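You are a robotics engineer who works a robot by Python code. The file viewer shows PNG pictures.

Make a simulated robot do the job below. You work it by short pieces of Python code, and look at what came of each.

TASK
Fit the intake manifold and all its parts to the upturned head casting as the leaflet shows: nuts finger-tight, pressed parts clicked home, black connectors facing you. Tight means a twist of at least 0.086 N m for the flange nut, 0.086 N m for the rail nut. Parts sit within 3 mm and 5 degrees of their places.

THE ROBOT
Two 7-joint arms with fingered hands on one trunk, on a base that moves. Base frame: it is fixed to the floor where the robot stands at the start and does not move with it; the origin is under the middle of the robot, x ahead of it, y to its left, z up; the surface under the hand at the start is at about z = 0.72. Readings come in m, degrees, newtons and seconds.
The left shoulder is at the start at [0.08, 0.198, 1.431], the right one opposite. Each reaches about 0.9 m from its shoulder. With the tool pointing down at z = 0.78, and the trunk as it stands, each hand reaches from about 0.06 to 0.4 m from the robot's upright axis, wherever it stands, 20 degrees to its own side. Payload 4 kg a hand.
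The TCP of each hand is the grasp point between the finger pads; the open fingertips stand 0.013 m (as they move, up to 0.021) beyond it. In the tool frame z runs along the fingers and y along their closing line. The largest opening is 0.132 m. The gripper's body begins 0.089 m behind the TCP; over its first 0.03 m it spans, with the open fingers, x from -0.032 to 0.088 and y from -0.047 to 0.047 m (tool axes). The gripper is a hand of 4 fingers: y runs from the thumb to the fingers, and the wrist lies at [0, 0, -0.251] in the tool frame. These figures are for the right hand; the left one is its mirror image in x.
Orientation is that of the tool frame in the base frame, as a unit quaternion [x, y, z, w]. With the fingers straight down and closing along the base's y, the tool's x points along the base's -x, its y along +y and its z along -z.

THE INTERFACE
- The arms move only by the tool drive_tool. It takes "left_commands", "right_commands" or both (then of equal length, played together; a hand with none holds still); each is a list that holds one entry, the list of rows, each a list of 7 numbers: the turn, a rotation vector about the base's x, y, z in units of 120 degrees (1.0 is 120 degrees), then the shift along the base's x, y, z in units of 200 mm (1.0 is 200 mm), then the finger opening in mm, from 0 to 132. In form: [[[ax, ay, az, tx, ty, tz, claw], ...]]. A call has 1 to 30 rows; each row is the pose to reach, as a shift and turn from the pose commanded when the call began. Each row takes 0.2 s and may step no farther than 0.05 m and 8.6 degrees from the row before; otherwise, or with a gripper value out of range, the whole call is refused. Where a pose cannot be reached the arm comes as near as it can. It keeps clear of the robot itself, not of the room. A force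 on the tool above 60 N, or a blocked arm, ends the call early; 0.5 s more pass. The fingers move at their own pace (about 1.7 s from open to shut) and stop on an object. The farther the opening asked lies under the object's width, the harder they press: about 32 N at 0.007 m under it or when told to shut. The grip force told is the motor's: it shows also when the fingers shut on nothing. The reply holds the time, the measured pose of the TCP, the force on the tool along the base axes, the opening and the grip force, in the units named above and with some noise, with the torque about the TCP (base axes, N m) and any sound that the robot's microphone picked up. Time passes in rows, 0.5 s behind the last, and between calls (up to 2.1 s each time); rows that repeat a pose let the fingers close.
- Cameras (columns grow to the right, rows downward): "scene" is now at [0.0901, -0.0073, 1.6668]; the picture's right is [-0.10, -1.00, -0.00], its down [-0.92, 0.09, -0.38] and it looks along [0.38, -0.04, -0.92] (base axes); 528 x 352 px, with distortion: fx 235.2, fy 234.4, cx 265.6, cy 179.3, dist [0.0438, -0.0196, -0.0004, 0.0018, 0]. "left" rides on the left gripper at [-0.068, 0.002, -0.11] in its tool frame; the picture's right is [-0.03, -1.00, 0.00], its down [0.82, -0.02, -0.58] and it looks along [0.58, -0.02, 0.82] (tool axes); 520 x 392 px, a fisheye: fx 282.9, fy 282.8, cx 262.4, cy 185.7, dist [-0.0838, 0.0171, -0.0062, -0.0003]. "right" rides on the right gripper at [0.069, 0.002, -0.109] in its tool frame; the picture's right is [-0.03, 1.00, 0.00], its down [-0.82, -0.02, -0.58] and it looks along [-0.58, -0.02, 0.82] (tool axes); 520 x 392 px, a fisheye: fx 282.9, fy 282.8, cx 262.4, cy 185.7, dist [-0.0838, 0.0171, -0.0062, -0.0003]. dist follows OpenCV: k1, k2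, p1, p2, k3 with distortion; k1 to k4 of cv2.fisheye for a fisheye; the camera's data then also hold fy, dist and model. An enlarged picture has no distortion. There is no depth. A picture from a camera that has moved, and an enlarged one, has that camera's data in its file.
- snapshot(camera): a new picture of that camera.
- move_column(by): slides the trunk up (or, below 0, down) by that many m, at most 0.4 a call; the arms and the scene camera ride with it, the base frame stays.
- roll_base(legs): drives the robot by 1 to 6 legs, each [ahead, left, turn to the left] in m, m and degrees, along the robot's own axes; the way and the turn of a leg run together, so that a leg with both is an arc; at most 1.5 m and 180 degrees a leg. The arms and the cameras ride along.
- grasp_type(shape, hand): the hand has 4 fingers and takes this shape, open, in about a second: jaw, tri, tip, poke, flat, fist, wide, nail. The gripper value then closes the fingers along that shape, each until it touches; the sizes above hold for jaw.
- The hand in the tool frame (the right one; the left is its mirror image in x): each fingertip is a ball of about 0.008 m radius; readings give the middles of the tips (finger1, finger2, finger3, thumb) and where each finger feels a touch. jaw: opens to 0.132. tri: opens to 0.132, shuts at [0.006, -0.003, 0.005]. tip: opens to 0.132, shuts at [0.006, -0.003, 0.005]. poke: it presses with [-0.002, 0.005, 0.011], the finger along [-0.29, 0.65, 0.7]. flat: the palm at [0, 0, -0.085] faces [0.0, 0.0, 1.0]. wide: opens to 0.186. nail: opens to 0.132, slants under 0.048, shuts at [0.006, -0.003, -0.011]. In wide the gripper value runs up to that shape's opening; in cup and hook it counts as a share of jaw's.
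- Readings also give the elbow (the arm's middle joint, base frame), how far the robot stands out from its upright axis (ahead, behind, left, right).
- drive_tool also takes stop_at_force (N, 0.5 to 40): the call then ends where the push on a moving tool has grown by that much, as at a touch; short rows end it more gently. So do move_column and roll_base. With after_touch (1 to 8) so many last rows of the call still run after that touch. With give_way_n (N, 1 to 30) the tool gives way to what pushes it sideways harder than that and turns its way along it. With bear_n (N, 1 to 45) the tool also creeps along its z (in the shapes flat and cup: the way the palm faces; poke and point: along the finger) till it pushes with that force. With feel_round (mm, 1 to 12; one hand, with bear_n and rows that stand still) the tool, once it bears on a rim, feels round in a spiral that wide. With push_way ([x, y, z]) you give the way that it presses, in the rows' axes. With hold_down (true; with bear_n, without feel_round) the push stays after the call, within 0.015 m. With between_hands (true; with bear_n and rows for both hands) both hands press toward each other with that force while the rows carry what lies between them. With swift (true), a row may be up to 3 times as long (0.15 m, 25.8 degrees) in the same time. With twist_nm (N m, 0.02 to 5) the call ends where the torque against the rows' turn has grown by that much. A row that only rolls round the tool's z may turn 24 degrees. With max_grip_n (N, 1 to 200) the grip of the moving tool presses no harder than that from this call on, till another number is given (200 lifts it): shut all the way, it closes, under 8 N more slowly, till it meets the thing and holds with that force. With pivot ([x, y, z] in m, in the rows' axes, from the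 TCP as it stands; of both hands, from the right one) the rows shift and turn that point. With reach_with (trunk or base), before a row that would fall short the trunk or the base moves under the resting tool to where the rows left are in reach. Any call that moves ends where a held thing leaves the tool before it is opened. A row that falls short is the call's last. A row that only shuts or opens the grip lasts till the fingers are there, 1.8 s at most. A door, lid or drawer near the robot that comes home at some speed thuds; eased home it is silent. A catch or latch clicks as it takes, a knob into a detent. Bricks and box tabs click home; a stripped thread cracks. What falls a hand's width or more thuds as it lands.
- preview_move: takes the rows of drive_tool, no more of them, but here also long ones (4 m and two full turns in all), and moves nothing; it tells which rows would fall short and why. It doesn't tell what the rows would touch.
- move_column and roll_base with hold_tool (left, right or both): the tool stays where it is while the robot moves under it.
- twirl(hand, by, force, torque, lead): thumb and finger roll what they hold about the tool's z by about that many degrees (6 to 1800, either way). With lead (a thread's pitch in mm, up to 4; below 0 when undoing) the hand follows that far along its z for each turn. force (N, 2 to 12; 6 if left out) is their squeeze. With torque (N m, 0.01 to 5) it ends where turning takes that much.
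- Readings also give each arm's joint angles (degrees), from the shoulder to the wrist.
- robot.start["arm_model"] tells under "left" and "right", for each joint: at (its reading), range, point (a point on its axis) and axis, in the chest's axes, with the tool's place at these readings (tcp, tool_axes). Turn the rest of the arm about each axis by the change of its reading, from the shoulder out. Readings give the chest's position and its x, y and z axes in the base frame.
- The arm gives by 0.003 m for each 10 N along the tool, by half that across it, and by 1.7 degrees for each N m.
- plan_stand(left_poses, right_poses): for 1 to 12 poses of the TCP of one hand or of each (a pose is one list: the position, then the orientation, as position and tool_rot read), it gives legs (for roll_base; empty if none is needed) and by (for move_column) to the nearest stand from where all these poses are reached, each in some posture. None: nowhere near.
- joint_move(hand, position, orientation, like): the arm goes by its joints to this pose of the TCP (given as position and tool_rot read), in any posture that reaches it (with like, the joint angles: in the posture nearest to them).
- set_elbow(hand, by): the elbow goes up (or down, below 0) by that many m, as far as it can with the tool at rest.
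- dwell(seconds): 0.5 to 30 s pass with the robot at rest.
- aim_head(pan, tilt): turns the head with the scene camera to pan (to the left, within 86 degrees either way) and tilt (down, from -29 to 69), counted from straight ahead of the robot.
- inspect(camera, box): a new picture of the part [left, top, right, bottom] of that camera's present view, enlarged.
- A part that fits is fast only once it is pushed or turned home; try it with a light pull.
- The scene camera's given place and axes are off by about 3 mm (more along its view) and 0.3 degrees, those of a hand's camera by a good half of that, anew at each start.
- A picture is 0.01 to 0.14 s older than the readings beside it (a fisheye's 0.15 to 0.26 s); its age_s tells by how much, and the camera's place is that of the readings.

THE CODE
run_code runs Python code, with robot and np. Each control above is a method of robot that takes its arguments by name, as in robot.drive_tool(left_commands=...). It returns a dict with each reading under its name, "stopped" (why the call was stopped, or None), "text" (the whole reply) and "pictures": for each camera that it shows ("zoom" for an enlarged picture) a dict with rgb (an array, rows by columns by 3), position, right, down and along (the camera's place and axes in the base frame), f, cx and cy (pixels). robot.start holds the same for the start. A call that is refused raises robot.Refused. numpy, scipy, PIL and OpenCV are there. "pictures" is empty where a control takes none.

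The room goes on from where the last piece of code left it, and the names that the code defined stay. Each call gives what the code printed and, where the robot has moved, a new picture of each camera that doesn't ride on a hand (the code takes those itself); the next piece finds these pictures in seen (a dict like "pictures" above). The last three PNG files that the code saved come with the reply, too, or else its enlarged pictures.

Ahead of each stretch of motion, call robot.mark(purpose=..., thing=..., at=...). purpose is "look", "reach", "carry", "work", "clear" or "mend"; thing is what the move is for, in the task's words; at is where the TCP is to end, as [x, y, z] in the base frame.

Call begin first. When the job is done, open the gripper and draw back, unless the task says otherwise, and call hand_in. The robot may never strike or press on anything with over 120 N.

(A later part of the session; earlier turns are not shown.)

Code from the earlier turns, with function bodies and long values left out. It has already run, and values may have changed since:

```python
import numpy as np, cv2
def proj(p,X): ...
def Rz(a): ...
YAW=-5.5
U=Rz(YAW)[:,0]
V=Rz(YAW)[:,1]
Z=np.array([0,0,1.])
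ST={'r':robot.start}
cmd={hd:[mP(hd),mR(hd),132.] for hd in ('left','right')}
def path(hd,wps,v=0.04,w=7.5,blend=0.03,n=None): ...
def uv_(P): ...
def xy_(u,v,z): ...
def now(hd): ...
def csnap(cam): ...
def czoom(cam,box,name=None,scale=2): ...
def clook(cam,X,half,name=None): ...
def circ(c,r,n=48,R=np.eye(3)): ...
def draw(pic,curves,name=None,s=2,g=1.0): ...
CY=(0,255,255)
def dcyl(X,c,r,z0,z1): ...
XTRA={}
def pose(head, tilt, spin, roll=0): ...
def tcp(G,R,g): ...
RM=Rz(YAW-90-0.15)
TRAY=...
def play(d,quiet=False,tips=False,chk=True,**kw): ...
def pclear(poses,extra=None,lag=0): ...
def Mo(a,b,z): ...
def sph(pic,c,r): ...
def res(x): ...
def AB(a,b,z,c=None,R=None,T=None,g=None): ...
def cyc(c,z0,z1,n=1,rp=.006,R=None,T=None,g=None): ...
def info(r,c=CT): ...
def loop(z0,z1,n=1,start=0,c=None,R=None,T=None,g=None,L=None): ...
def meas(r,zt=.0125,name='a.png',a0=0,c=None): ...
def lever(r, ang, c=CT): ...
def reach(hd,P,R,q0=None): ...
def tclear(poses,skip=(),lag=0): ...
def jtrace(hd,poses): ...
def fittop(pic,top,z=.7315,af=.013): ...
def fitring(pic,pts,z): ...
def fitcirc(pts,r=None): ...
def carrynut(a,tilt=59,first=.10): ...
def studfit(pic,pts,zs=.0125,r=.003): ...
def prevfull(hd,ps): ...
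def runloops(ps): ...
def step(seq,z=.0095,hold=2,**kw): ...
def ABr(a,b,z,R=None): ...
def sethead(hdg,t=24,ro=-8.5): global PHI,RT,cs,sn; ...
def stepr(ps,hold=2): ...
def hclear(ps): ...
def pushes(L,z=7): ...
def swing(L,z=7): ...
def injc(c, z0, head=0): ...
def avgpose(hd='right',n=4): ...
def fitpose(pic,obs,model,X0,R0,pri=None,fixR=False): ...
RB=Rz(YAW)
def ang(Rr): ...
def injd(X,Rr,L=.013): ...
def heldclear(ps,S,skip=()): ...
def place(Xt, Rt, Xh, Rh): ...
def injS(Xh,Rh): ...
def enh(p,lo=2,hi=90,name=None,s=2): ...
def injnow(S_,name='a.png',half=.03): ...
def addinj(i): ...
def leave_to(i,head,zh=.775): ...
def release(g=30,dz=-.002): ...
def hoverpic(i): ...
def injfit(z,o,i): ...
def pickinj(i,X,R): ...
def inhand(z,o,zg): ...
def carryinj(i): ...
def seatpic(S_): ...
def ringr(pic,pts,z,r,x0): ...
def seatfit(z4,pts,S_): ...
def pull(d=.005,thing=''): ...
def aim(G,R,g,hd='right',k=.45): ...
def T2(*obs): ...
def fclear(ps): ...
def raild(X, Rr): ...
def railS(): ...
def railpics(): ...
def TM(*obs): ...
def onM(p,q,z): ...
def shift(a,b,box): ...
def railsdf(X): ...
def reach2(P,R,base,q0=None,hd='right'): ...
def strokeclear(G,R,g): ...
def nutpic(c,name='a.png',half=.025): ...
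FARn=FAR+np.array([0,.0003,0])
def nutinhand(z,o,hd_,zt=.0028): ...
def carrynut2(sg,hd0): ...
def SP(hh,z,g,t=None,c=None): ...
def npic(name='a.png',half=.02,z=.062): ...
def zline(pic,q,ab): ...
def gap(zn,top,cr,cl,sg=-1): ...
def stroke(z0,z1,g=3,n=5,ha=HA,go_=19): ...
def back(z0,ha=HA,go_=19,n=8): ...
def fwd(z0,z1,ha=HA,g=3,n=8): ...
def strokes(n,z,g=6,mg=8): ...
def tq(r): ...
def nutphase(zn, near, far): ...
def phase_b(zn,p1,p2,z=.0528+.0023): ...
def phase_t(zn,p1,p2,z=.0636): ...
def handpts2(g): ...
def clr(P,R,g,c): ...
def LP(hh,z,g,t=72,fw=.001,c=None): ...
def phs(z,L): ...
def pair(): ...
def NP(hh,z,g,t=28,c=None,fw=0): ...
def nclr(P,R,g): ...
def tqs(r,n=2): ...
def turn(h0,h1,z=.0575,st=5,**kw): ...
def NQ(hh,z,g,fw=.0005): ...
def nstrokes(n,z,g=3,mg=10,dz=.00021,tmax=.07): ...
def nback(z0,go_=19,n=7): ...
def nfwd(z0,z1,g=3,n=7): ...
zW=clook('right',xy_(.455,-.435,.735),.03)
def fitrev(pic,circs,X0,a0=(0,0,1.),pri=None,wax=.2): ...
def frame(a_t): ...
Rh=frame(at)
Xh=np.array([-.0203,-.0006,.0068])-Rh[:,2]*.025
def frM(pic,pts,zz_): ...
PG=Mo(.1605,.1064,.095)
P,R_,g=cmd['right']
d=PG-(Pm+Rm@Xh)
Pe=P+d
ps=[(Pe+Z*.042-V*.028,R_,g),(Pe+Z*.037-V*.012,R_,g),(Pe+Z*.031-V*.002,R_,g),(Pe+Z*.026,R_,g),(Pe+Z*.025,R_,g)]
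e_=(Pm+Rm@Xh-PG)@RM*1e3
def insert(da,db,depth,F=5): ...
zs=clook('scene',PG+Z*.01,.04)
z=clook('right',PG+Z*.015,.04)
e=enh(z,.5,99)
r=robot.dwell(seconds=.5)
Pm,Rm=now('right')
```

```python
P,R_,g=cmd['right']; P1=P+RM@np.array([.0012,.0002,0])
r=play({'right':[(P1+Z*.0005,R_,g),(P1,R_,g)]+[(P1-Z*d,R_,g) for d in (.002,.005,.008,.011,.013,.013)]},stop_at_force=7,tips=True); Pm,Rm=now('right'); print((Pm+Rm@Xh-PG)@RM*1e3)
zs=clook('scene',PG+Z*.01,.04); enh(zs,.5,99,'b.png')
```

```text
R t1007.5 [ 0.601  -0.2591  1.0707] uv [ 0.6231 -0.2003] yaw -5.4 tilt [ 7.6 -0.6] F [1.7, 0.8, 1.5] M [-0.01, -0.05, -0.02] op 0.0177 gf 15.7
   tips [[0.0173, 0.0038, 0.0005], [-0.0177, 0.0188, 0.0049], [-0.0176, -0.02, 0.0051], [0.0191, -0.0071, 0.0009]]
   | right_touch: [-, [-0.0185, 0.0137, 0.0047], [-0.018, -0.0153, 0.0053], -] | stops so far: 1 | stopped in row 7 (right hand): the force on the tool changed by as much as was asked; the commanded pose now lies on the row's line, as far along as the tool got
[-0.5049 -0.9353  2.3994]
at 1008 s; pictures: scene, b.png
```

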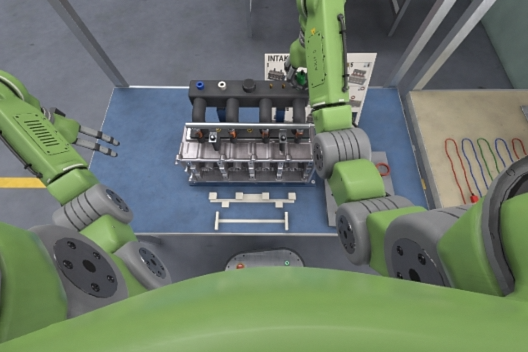

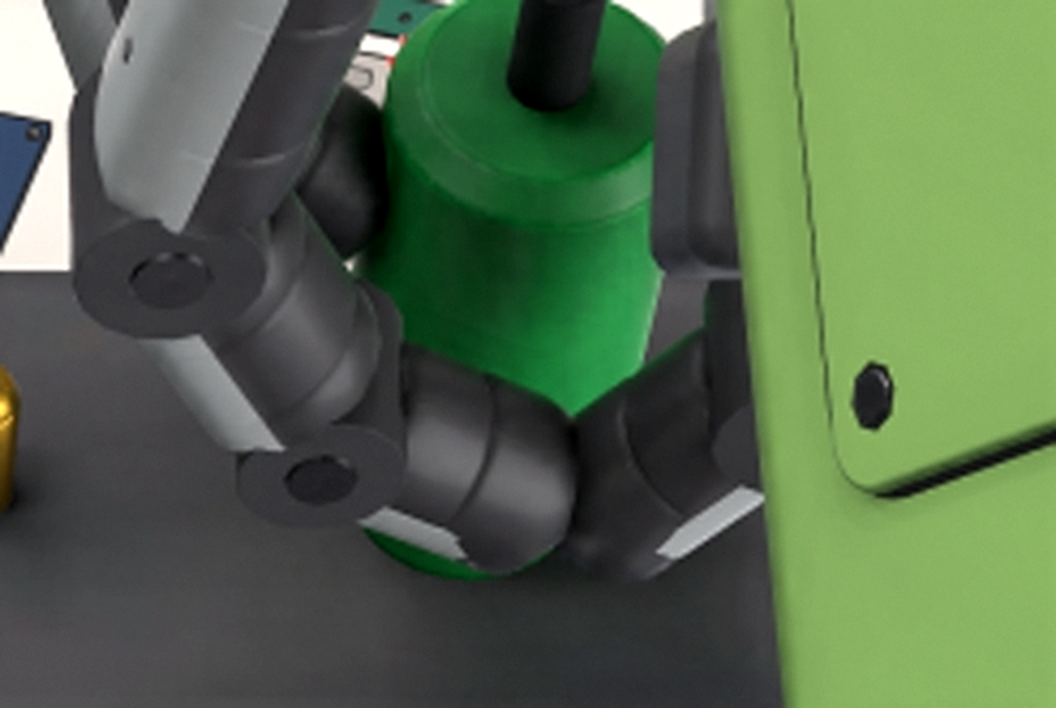

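```python
P,R_,g=cmd['right']; P1=P+RM@np.array([0,.0003,0])
r=play({'right':[(P1-Z*d,R_,g) for d in (.002,.004,.006,.008,.008)]},stop_at_force=13,tips=True); Pm,Rm=now('right'); print((Pm+Rm@Xh-PG)@RM*1e3)
zs=clook('scene',PG+Z*.01,.04); enh(zs,.5,99,'b.png')
```

```text
R t1011.4 [ 0.6022 -0.2595  1.0658] uv [ 0.6243 -0.2005] yaw -5.3 tilt [ 7.6 -0.5] F [0.3, 0.6, 8.4] M [-0.01, -0.19, 0.03] op 0.0177 gf 16.1
   tips [[0.0173, 0.0038, 0.0005], [-0.0177, 0.0188, 0.0049], [-0.0176, -0.02, 0.0051], [0.0191, -0.0071, 0.0009]]
   | right_touch: [-, [-0.0186, 0.0137, 0.0056], [-0.0177, -0.015, 0.0051], -] | heard: snap | stops so far: 1
[-0.3022  0.1569 -2.5417]
at 1012 s; pictures: scene, b.png
```

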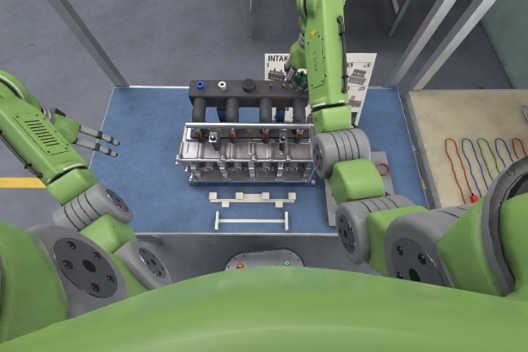

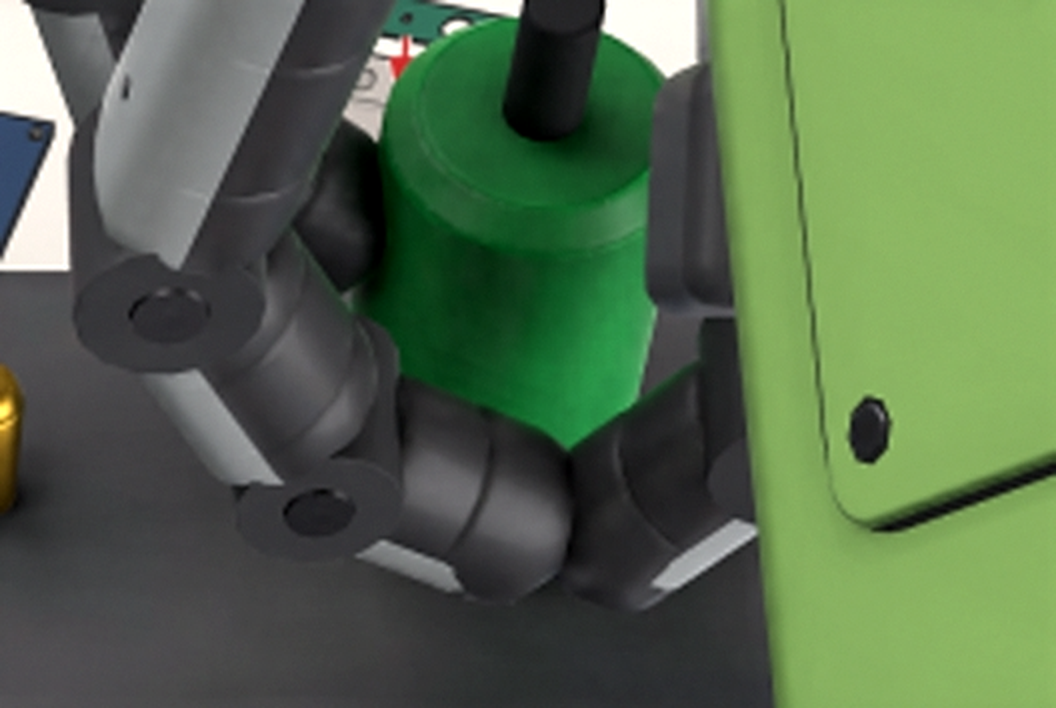

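```python
F=pull(.005,'green valve'); Pm,Rm=now('right'); print(F,(Pm+Rm@Xh-PG)@RM*1e3)
print(fitring(zW,[(268,480),(280,410),(330,350),(380,320),(430,313),(480,332)],.720), fitring(zW,[(397,620),(420,550),(470,508),(540,500),(595,520),(617,570),(595,640),(530,700),(460,712),(410,680)],.747))
```

```text
R t1012.9 [ 0.6019 -0.2598  1.0669] uv [ 0.6241 -0.2009] yaw -5.3 tilt [ 7.1 -0.6] F [1.0, 1.6, 1.6] M [0.0, -0.03, 0.02] op 0.0177 gf 15.8
   | right_mean force: [1.5, 1.01, 0.9] | right_touch: [-, [-0.0192, 0.014, 0.0049], [-0.0179, -0.0146, 0.005], -] | stops so far: 1
0.9 [ 0.0799 -0.2589 -1.6392]
(array([ 0.4525, -0.4353,  0.72  ]), np.float64(0.009061307157999871), np.float64(1.056940518542708e-05)) (array([ 0.4538, -0.4351,  0.747 ]), np.float64(0.007486157930504667), np.float64(9.093156743136517e-05))
at 1013 s; pictures: scene
```

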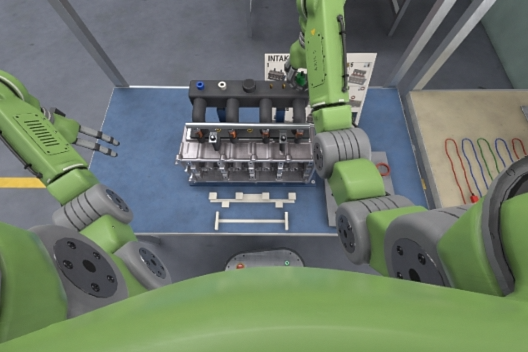

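```python
F=pull(.0035,'green valve'); Pm,Rm=now('right'); print(F,(Pm+Rm@Xh-PG)@RM*1e3)
```

```text
R t1014.2 [ 0.6021 -0.2603  1.0677] uv [ 0.6243 -0.2013] yaw -5.3 tilt [ 6.9 -0.5] F [-0.1, 1.4, -6.6] M [0.05, 0.12, 0.03] op 0.0175 gf 15.7
   | right_mean force: [0.34, 1.17, -5.67] | right_touch: [-, [-0.0188, 0.0136, 0.0055], [-0.0177, -0.0156, 0.0051], -] | stops so far: 1
-5.67 [ 0.5124  0.0099 -0.9386]
at 1014 s; pictures: scene
```

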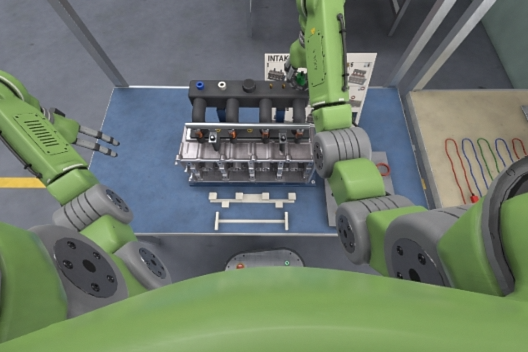

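```python
def addcyl(nm,a,b,r_,z1): XTRA[nm]=lambda W,a=a,b=b,r_=r_,z1=z1: dcyl(W,(a,b),r_,.08,z1)
addcyl('greenb',.1604,.1062,.0152,.133); addcyl('greenn',.1604,.1062,.004,.147); TRAY.pop('green'); TRAY.pop('nip')
P,R_,g=cmd['right']; P=P-Z*.003
W0=xy_(.4525,-.4353,.7405); Rw=pose(-10,10,0)
pre=[(P,R_,g),(P,R_,44),(P+Z*.012,R_,46),(P+Z*.032,R_,46)]
hov=tcp(W0+Z*.035,Rw,FARn)
sv=list(cmd['right']); cmd['right']=list(pre[-1])
wps=[(P+Z*.052-V*.01-U*.01,pose(0,11,0),46),(xy_(.56,-.33,1.09),pose(-3,18,0),42),(xy_(.47,-.425,.95),pose(-8,16,0),36),(hov+Z*.04,Rw,32),(hov,Rw,32)]
ps=path('right',wps,v=.045,blend=.04); cmd['right']=sv
allp=pre+ps
print(len(allp),pclear(allp[2:],XTRA),min(fclear(allp)),tclear(allp)); print(np.round(jtrace('right',allp)[::3]))
robot.mark(purpose='clear',thing='green valve',at=pre[-1][0].tolist())
r=play({'right':pre[:2]},quiet=True); print(r['right_force'],r['right_opening'])
robot.mark(purpose='reach',thing='white sensor',at=tcp(W0,Rw,FARn).tolist())
r=play({'right':allp[2:]+[allp[-1]]*2})
print(cmd['right'][0]-now('right')[0])
z=clook('right',W0-Z*.005,.025); enh(z,.5,99.5,'a.png')
zs=clook('scene',PG+Z*.02,.05); enh(zs,.5,99,'b.png')
```

```text
18 (7.1, (0, 'greenb', 12)) 90.8 (22.7, 17, 'white')
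[[ -4.  22.  41.  60. 114. 154.  33.   0.]
 [ -4.  21.  49.  54. 109. 159.  28.   0.]
 [  6.   2.  59.  71. 110. 159.  22.   0.]
 [ 18. -10.  50.  89. 125. 145.  26.   0.]
 [ 29. -16.  38.  95. 140. 126.  32.   0.]
 [ 31. -16.  29.  84. 150. 105.  41.   0.]]
[-0.6, 0.0, -0.3] 0.0443
R t1020.1 [ 0.3894 -0.4729  0.7765] uv [ 0.433  -0.4334] yaw -15.5 tilt [ 9.  -2.5] F [-0.5, 0.7, 0.8] M [0.01, -0.01, 0.01] op 0.0308 gf 0.2
   | right_mean force: [0.05, -0.11, -0.26] | stops so far: 1
[0.0013 0.0009 0.0008]
at 1020 s; pictures: scene, a.png, b.png
```

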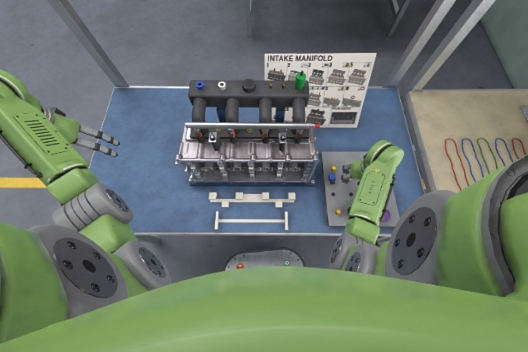

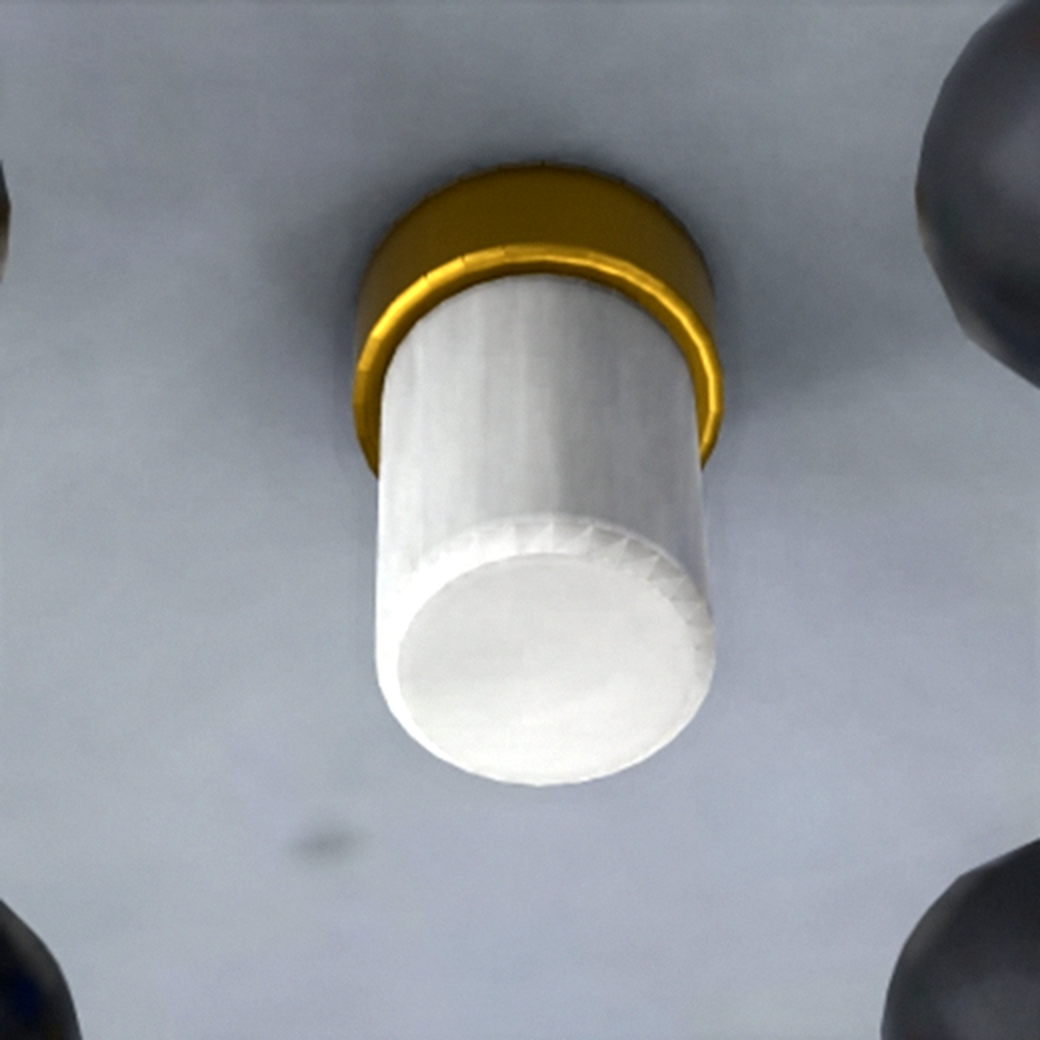

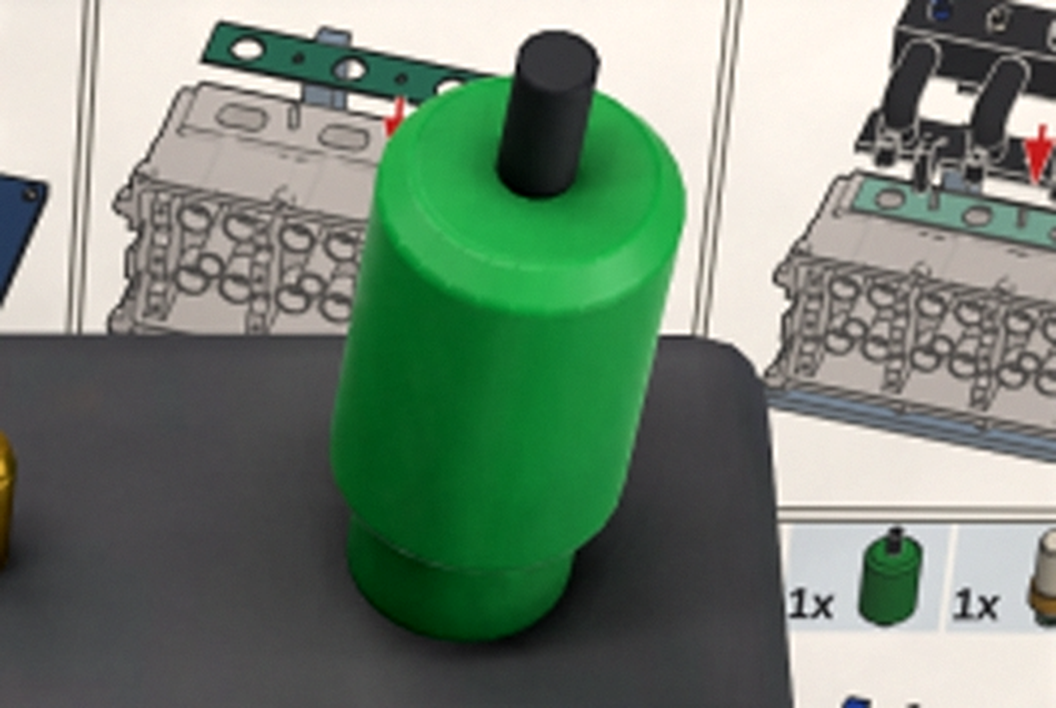

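```python
zW2=z
wb=[(360,290),(385,235),(430,193),(490,168),(545,162),(610,175),(670,210),(705,260),(716,300)]
wt=[(398,665),(420,603),(470,566),(545,552),(620,570),(675,615),(692,670),(665,735),(610,772),(540,785),(465,768),(415,722)]
wc=[(377,650),(395,590),(440,543),(500,518),(555,513),(620,528),(675,568),(708,620),(715,660)]
c,r_,e=fitring(z,wb,.720); print(c,r_,e)
for zz_ in (.746,.748,.750): print(fitring(z,wt,zz_),fitring(z,wc,zz_-.001))
W0=xy_(c[0],c[1],.7405)
Pg,Rg2=aim(W0,Rw,FARn,k=.6); P0=cmd['right'][0]
ps=[(P0+(Pg-P0)*x,Rg2,30) for x in (.25,.55,.8,.96,1,1)]
print(tclear(ps,skip=('white',)))
r=play({'right':ps},tips=True); Pm,Rm=now('right'); print(uv_(Pm+Rm@FARn))
z=clook('right',W0,.03); e=enh(z,.5,97); draw(e,[(sph(z,Pm+Rm@(np.array(t)+[0,.0007,0]),.008),CY) for t in r['right_fingertips']]+[(circ(W0,.008),CY)],'a.png')
zB2=clook('right',xy_(.46,-.366,.73),.04); enh(zB2,.5,99.5,'b.png')
```

```text
[ 0.4535 -0.4347  0.72  ] 0.009538603981174548 1.3690974842033715e-05
(array([ 0.4562, -0.4353,  0.746 ]), np.float64(0.0072492455030702075), np.float64(5.087283801011224e-05)) (array([ 0.4555, -0.4351,  0.745 ]), np.float64(0.008057819733042497), np.float64(3.447562418403341e-05))
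(array([ 0.4545, -0.4351,  0.748 ]), np.float64(0.0071364731964513985), np.float64(5.019227196270204e-05)) (array([ 0.4538, -0.4348,  0.747 ]), np.float64(0.007933739274567081), np.float64(3.4345818037382486e-05))
(array([ 0.4529, -0.4348,  0.75  ]), np.float64(0.007023696824197972), np.float64(4.951458802770602e-05)) (array([ 0.4522, -0.4346,  0.749 ]), np.float64(0.007809660086723724), np.float64(3.420955073483566e-05))
(6.5, 4, 'tray')
R t1021.4 [ 0.3946 -0.4729  0.7426] uv [ 0.4381 -0.4329] yaw -15.5 tilt [ 9.5 -2.7] F [0.1, 0.2, -0.3] M [-0.03, -0.03, -0.02] op 0.0311 gf 0.1
   tips [[0.0176, 0.0233, 0.0047], [-0.0178, 0.0228, 0.0052], [-0.0182, -0.0229, 0.0053], [0.0189, -0.0237, 0.0056]]
   | stops so far: 1
[ 0.4565 -0.4359  0.7408]
at 1021 s; pictures: scene, a.png, b.png
```

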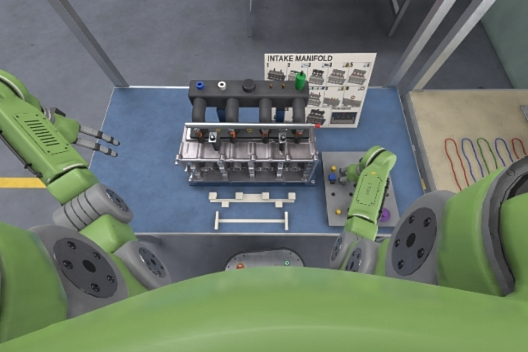

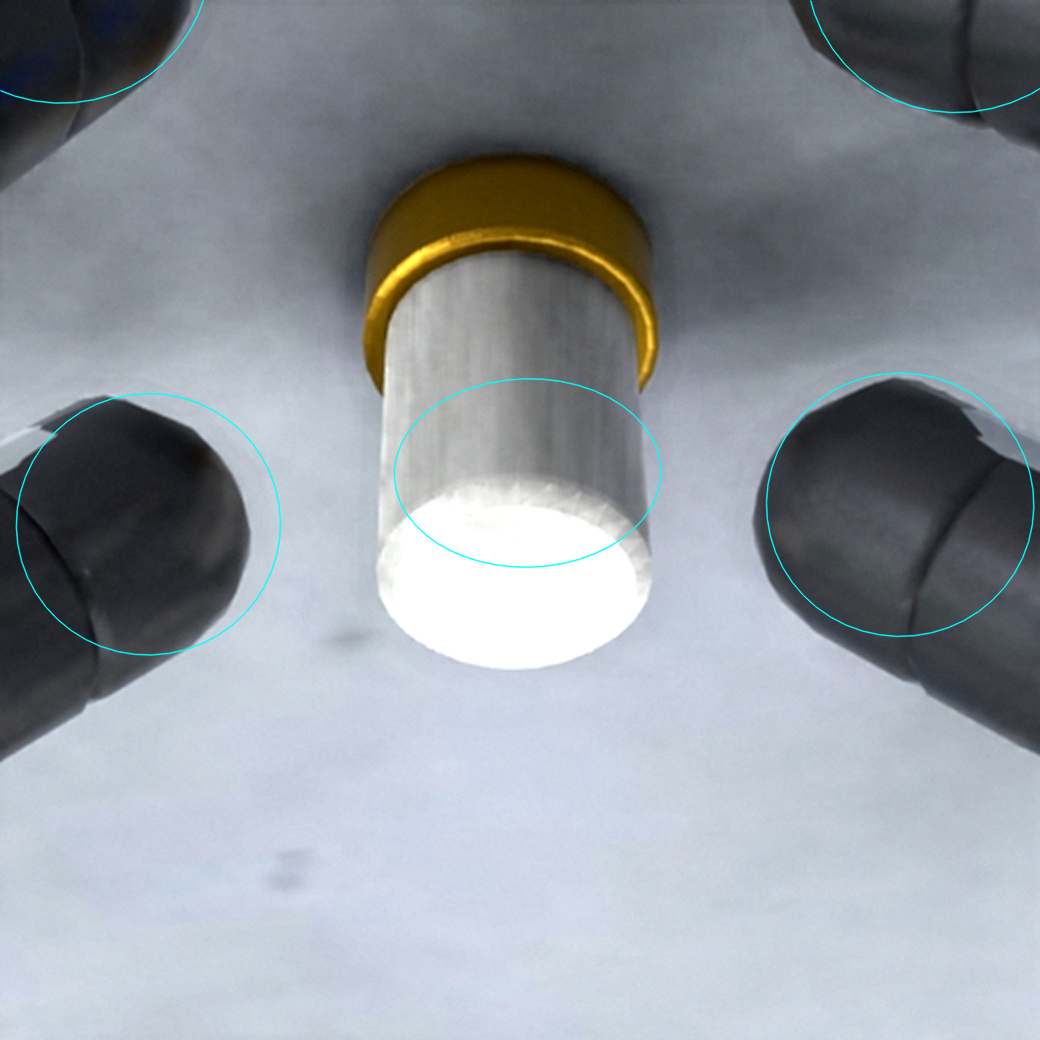

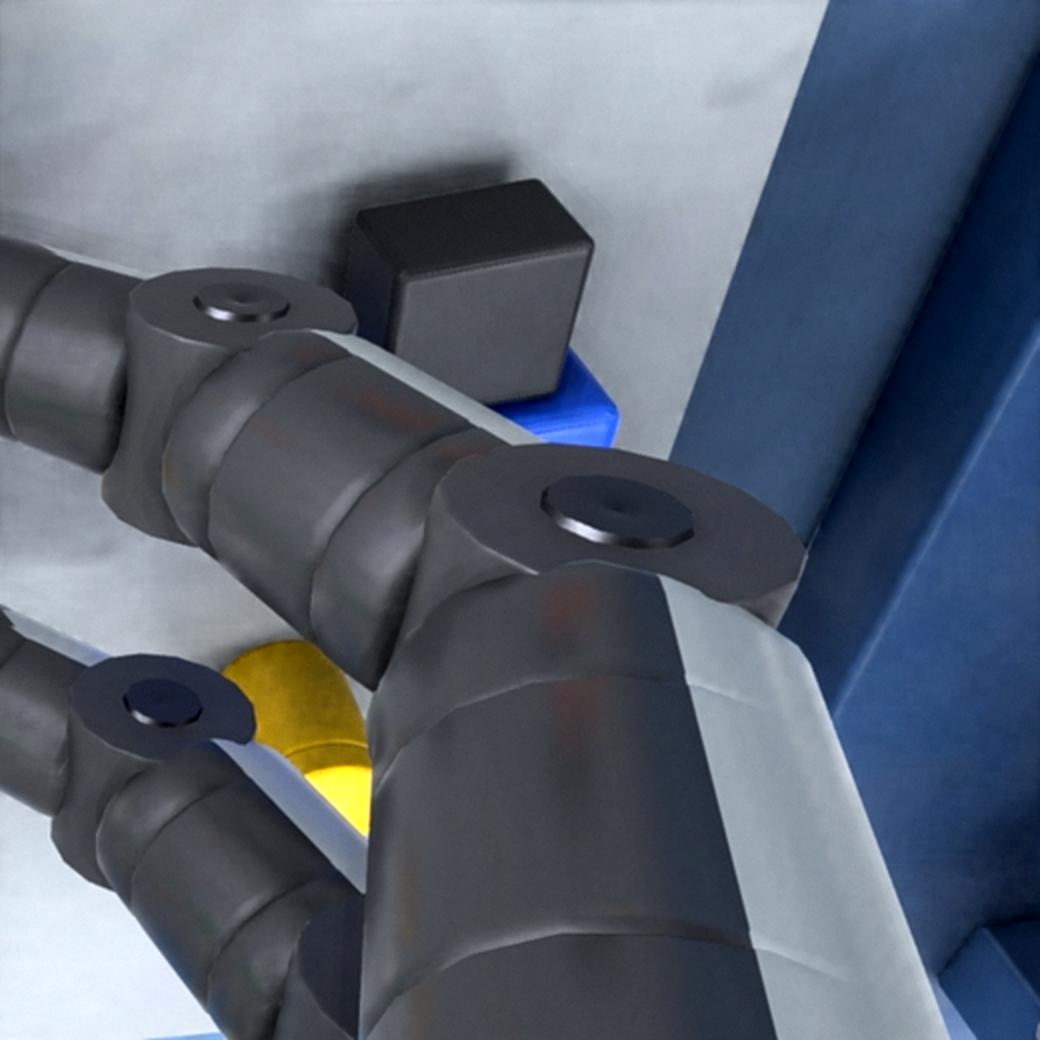

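```python
Pg=Pg-Rz(YAW-10)[:,0]*.0028+Rz(YAW-10)[:,1]*.0005
r=play({'right':[(Pg,Rg2,28),(Pg+Z*.0001,Rg2,24),(Pg,Rg2,0),(Pg,Rg2,0)]},tips=True,max_grip_n=16)
robot.mark(purpose='carry',thing='white sensor',at=tcp(Mo(-.085,.105,.115),pose(0,10,0),FARn).tolist())
r=play({'right':[(Pg+Z*x,Rg2,0) for x in (.004,.012,.024,.04,.05,.05)]},tips=True)
Pm,Rm=now('right'); z=clook('right',Pm+Rm@FARn-Z*.01,.028); enh(z,.5,99.7,'a.png')
```

```text
R t1024.1 [ 0.3916 -0.47    0.7423] uv [ 0.4348 -0.4303] yaw -15.6 tilt [ 9.5 -2.7] F [0.1, -0.1, -0.4] M [-0.02, 0.04, -0.02] op 0.0023 gf 15.6
   tips [[0.0183, 0.005, 0.0055], [-0.0179, 0.0133, 0.0043], [-0.018, -0.0124, 0.0049], [0.0187, -0.0042, 0.0053]]
   | right_touch: [-, [-0.0173, 0.0078, 0.0039], [-0.0187, -0.0078, 0.0038], -] | stops so far: 1
R t1025.5 [ 0.389  -0.4703  0.7938] uv [ 0.4323 -0.4309] yaw -15.4 tilt [ 9.6 -2.7] F [-0.1, -0.5, 0.8] M [0.03, 0.01, 0.0] op 0.0022 gf 16.1
   tips [[0.0183, 0.005, 0.0055], [-0.0179, 0.0133, 0.0043], [-0.018, -0.0124, 0.0049], [0.0187, -0.0042, 0.0053]]
   | right_touch: [-, [-0.018, 0.0085, 0.0044], [-0.0181, -0.0081, 0.0043], -] | stops so far: 1
at 1025 s; pictures: scene, a.png
```

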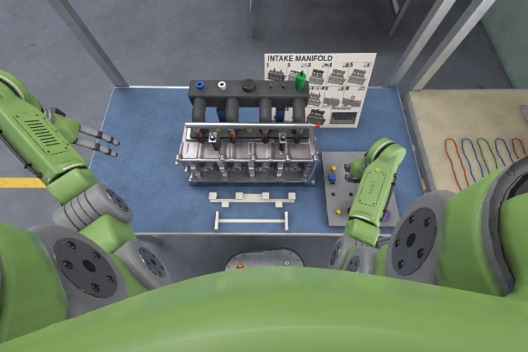

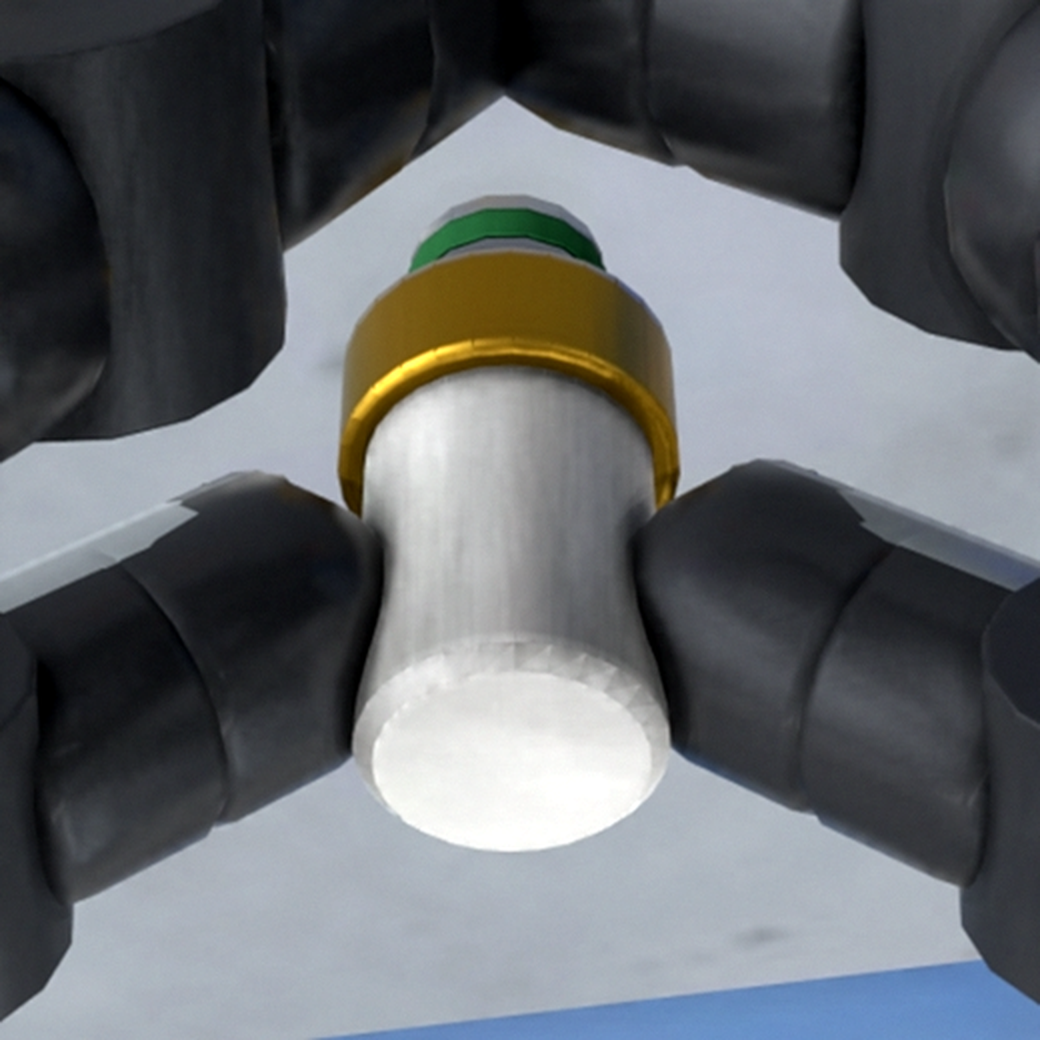

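```python
cW0=[(.0095,0,wb),(.0071,.0288,wt),(.0079,.0275,wc)]
X,a,e=fitrev(zW2,cW0,xy_(.4535,-.4347,.72),pri=lambda X,a:[(X[2]-.72)/.0003]); print(uv_(X),np.degrees(a@RB)[:2],e)
cW=[(.0095,0,[(345,345),(380,295),(440,258),(510,249),(580,262),(635,295),(668,345)]),(.0071,.0288,[(374,760),(400,708),(455,678),(515,671),(580,682),(630,715),(651,762),(625,812),(570,843),(512,851),(450,840),(398,808)]),(.0079,.0275,[(355,735),(385,680),(450,645),(515,636),(580,648),(640,685),(668,740)])]
def inhand(z,cs,zg,x0=-.018,wx=.0007):
    Pm,Rm=now('right')
    def pri(X,a):
        Xt=Rm.T@(X-Pm); at=Rm.T@a; t=(.0045-Xt[2])/at[2]; return [((Xt+at*t)[0]-x0)/wx]
    X,a,e=fitrev(z,cs,Pm+Rm@FARn-Z*zg,pri=pri); Xt=Rm.T@(X-Pm); at=Rm.T@a
    print('base in tool',Xt,'axis',at,'grip height',round((.0045-Xt[2])/at[2],4),'at grip',Xt+at*(.0045-Xt[2])/at[2],'world lean',np.degrees(a@RB)[:2],e); return Xt,frame(at)
Xh,Rh=inhand(z,cW,.02)
TRAY.pop('white')
PW=Mo(-.085,.1062,.0945)
Pt,Rt=place(PW,Rz(YAW+10),Xh,Rh)
P,Rc_,g=cmd['right']
Pv=Pt+Z*.03-V*.028
wps=[(P+Z*.06,Rc_),(xy_(.45,-.39,.99),pose(-5,19,0)),(xy_(.49,-.24,1.11),pose(2,22,0)),(xy_(.57,-.07,1.125),pose(8,17,0)),(Pv,Rt)]
ps=path('right',wps,v=.045,blend=.05); S=np.array([(*(Xh+Rh[:,2]*zz_),rr) for zz_,rr in [(-.006,.008),(.004,.011),(.02,.01)]])
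print(len(ps),pclear(ps,XTRA),heldclear(ps,S),min(fclear(ps))); print(np.round(jtrace('right',ps+[(Pt,Rt,0)])[::2]))
```

```text
[ 0.4532 -0.4346  0.7204] [ 0.3112 -0.3603] 0.148
base in tool [-0.0151 -0.0009  0.0233] axis [-0.1913  0.0028 -0.9815] grip height 0.0191 at grip [-0.0188 -0.0009  0.0045] world lean [1.048  0.0494] 0.115
17 (40.5, (7, 'rail', 0)) (26.8, 7, 'rail') 87.1
[[ 31. -11.  18.  91. 149. 106.  41.   0.]
 [ 29. -16.  28. 101. 142. 122.  34.   0.]
 [ 24. -20.  37. 108. 134. 135.  28.   0.]
 [ 13. -20.  47. 107. 120. 150.  24.   0.]
 [  1. -21.  61.  98. 109. 159.  23.   0.]
 [-10. -11.  64.  84. 102. 163.  26.   0.]
 [-19.   7.  55.  72. 103. 161.  32.   0.]
 [-23.  30.  33.  64. 113. 150.  45.   0.]
 [-25.  44.  20.  55. 124. 138.  56.   0.]]
at 1025 s; pictures: none, as the robot has not moved
```

```python
wps=[(P+Z*.06,Rc_),(xy_(.45,-.39,.99),pose(-5,21,0)),(xy_(.49,-.24,1.11),pose(2,27,0)),(xy_(.57,-.07,1.125),pose(8,21,0)),(Pv,Rt)]
ps=path('right',wps,v=.042,blend=.05); print(pclear(ps,XTRA),heldclear(ps,S))
r=play({'right':ps+[ps[-1]]*2},tips=True); print(r['right_joint angles'],cmd['right'][0]-now('right')[0])
Pm,Rm=now('right')
z=clook('right',(PW+Pm+Rm@Xh)/2,.04); e=enh(z,.5,99.7); draw(e,[(circ(PW,.0114),CY)],'a.png')
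zl=clook('left',PW+Z*.012,.04); enh(zl,.5,99.5,'b.png')
zs=clook('scene',PW+Z*.012,.05); enh(zs,.5,99.5,'c.png')
```

```text
(41.9, (8, 'rail', 0)) (27.5, 8, 'rail')
R t1030.5 [ 0.6247 -0.0477  1.0881] uv [0.6264 0.0124] yaw 4.2 tilt [10.4  0.9] F [0.4, 0.1, 0.0] M [0.01, 0.0, 0.02] op 0.0022 gf 16.4
   tips [[0.0183, 0.005, 0.0055], [-0.0179, 0.0133, 0.0043], [-0.018, -0.0124, 0.0049], [0.0187, -0.0042, 0.0053]]
   | right_mean force: [0.14, 0.19, -0.21] | right_touch: [-, [-0.0184, 0.0076, 0.0043], [-0.0187, -0.0085, 0.0038], -] | stops so far: 1
[-24.9, 41.9, 24.0, 52.2, 123.7, 138.2, 56.5] [0.0003 0.0013 0.0007]
at 1031 s; pictures: scene, a.png, b.png, c.png
```

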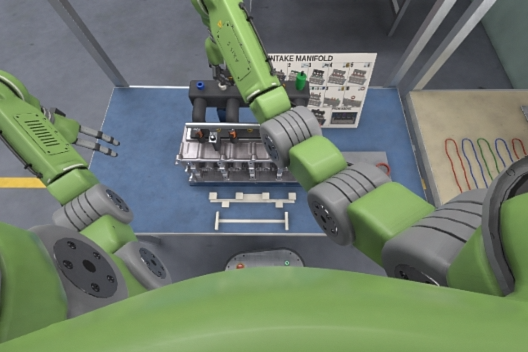

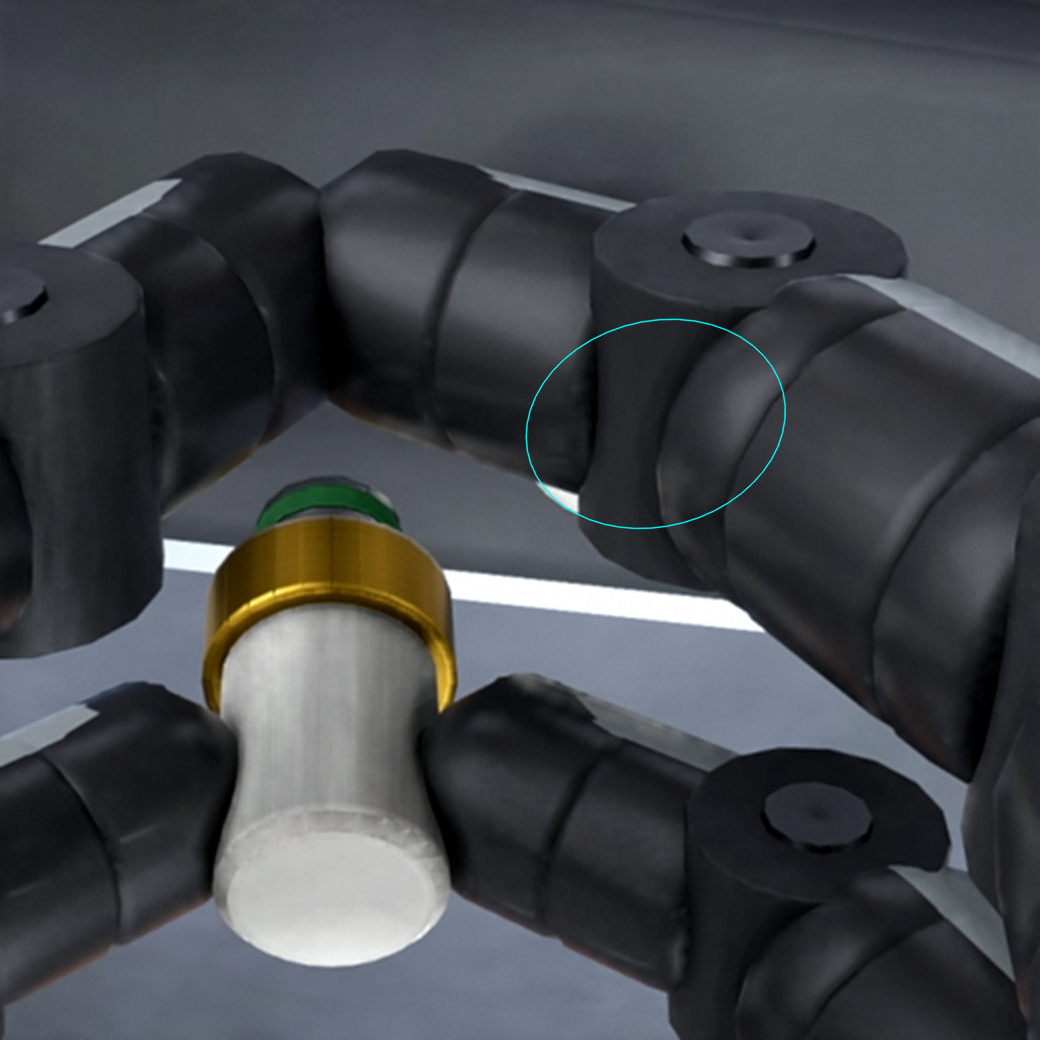

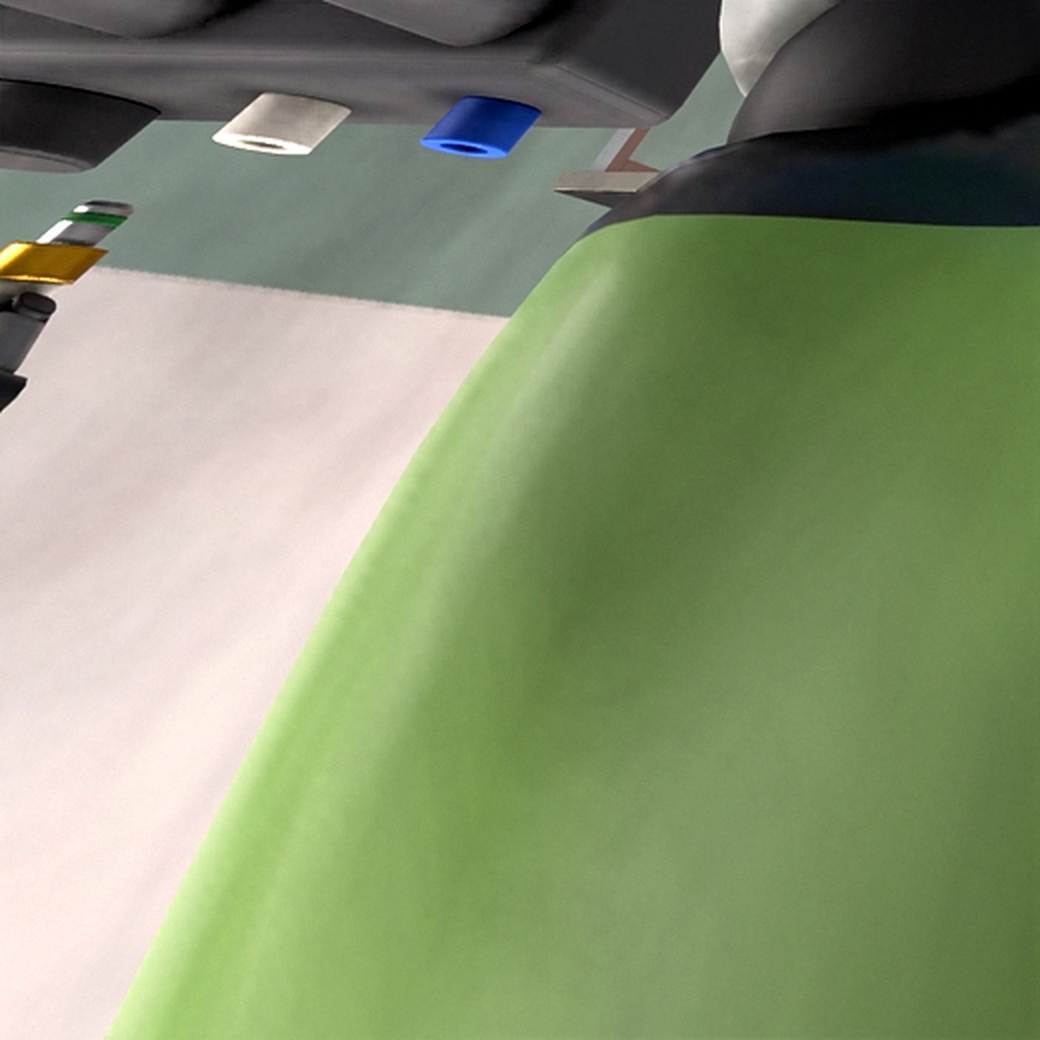

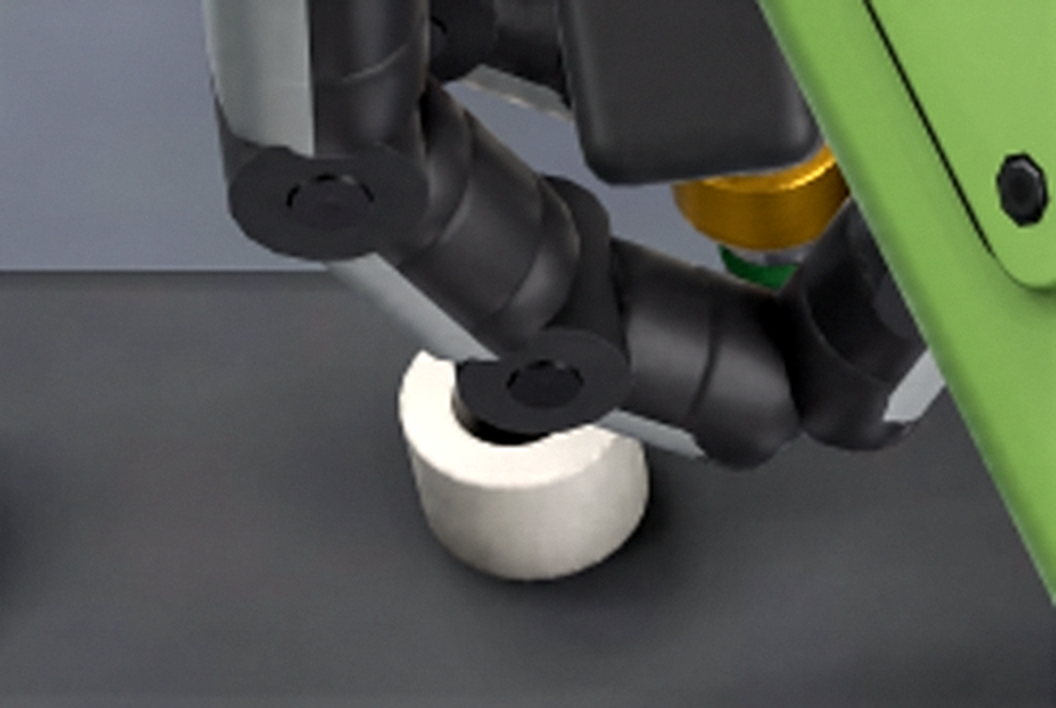

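```python
Pm,Rm=now('right'); P,R_,g=cmd['right']; d=PW-(Pm+Rm@Xh); print(d@RM*1e3, np.degrees((Rm@Rh[:,2])@RM)[:2])
Pe=P+d
ps=[(Pe+Z*.027-V*.018,R_,g),(Pe+Z*.023-V*.007,R_,g),(Pe+Z*.019-V*.001,R_,g),(Pe+Z*.017,R_,g),(Pe+Z*.017,R_,g),(Pe+Z*.017,R_,g)]
r=play({'right':ps}); Pm,Rm=now('right'); e_=(Pm+Rm@Xh-PW)@RM*1e3; print(e_)
z=clook('right',PW+Z*.012,.03); e=enh(z,.5,99.7); draw(e,[(circ(PW,.0114),CY)],'a.png')
sl=csnap('left'); q=proj(sl,PW+Z*.008); print(q)
zl=czoom('left',[0,int(q[1])-25,50,int(q[1])+25]); enh(zl,.5,99.5,'b.png')
zs=clook('scene',PW+Z*.012,.04); enh(zs,.5,99.5,'c.png')
```

```text
[-29.4279   0.2674 -29.1583] [-0.0755  0.539 ]
R t1031.8 [ 0.6289 -0.0186  1.0765] uv [0.6278 0.0418] yaw 4.3 tilt [10.6  0.9] F [-0.1, 0.0, -0.1] M [-0.03, -0.01, -0.01] op 0.0022 gf 15.8
   | right_mean force: [0.04, -0.1, -0.72] | right_touch: [-, [-0.018, 0.0089, 0.0035], [-0.018, -0.0085, 0.004], -] | stops so far: 1
[ 0.0137  1.1323 17.6273]
[  2.8054 298.609 ]
at 1032 s; pictures: scene, a.png, b.png, c.png
```

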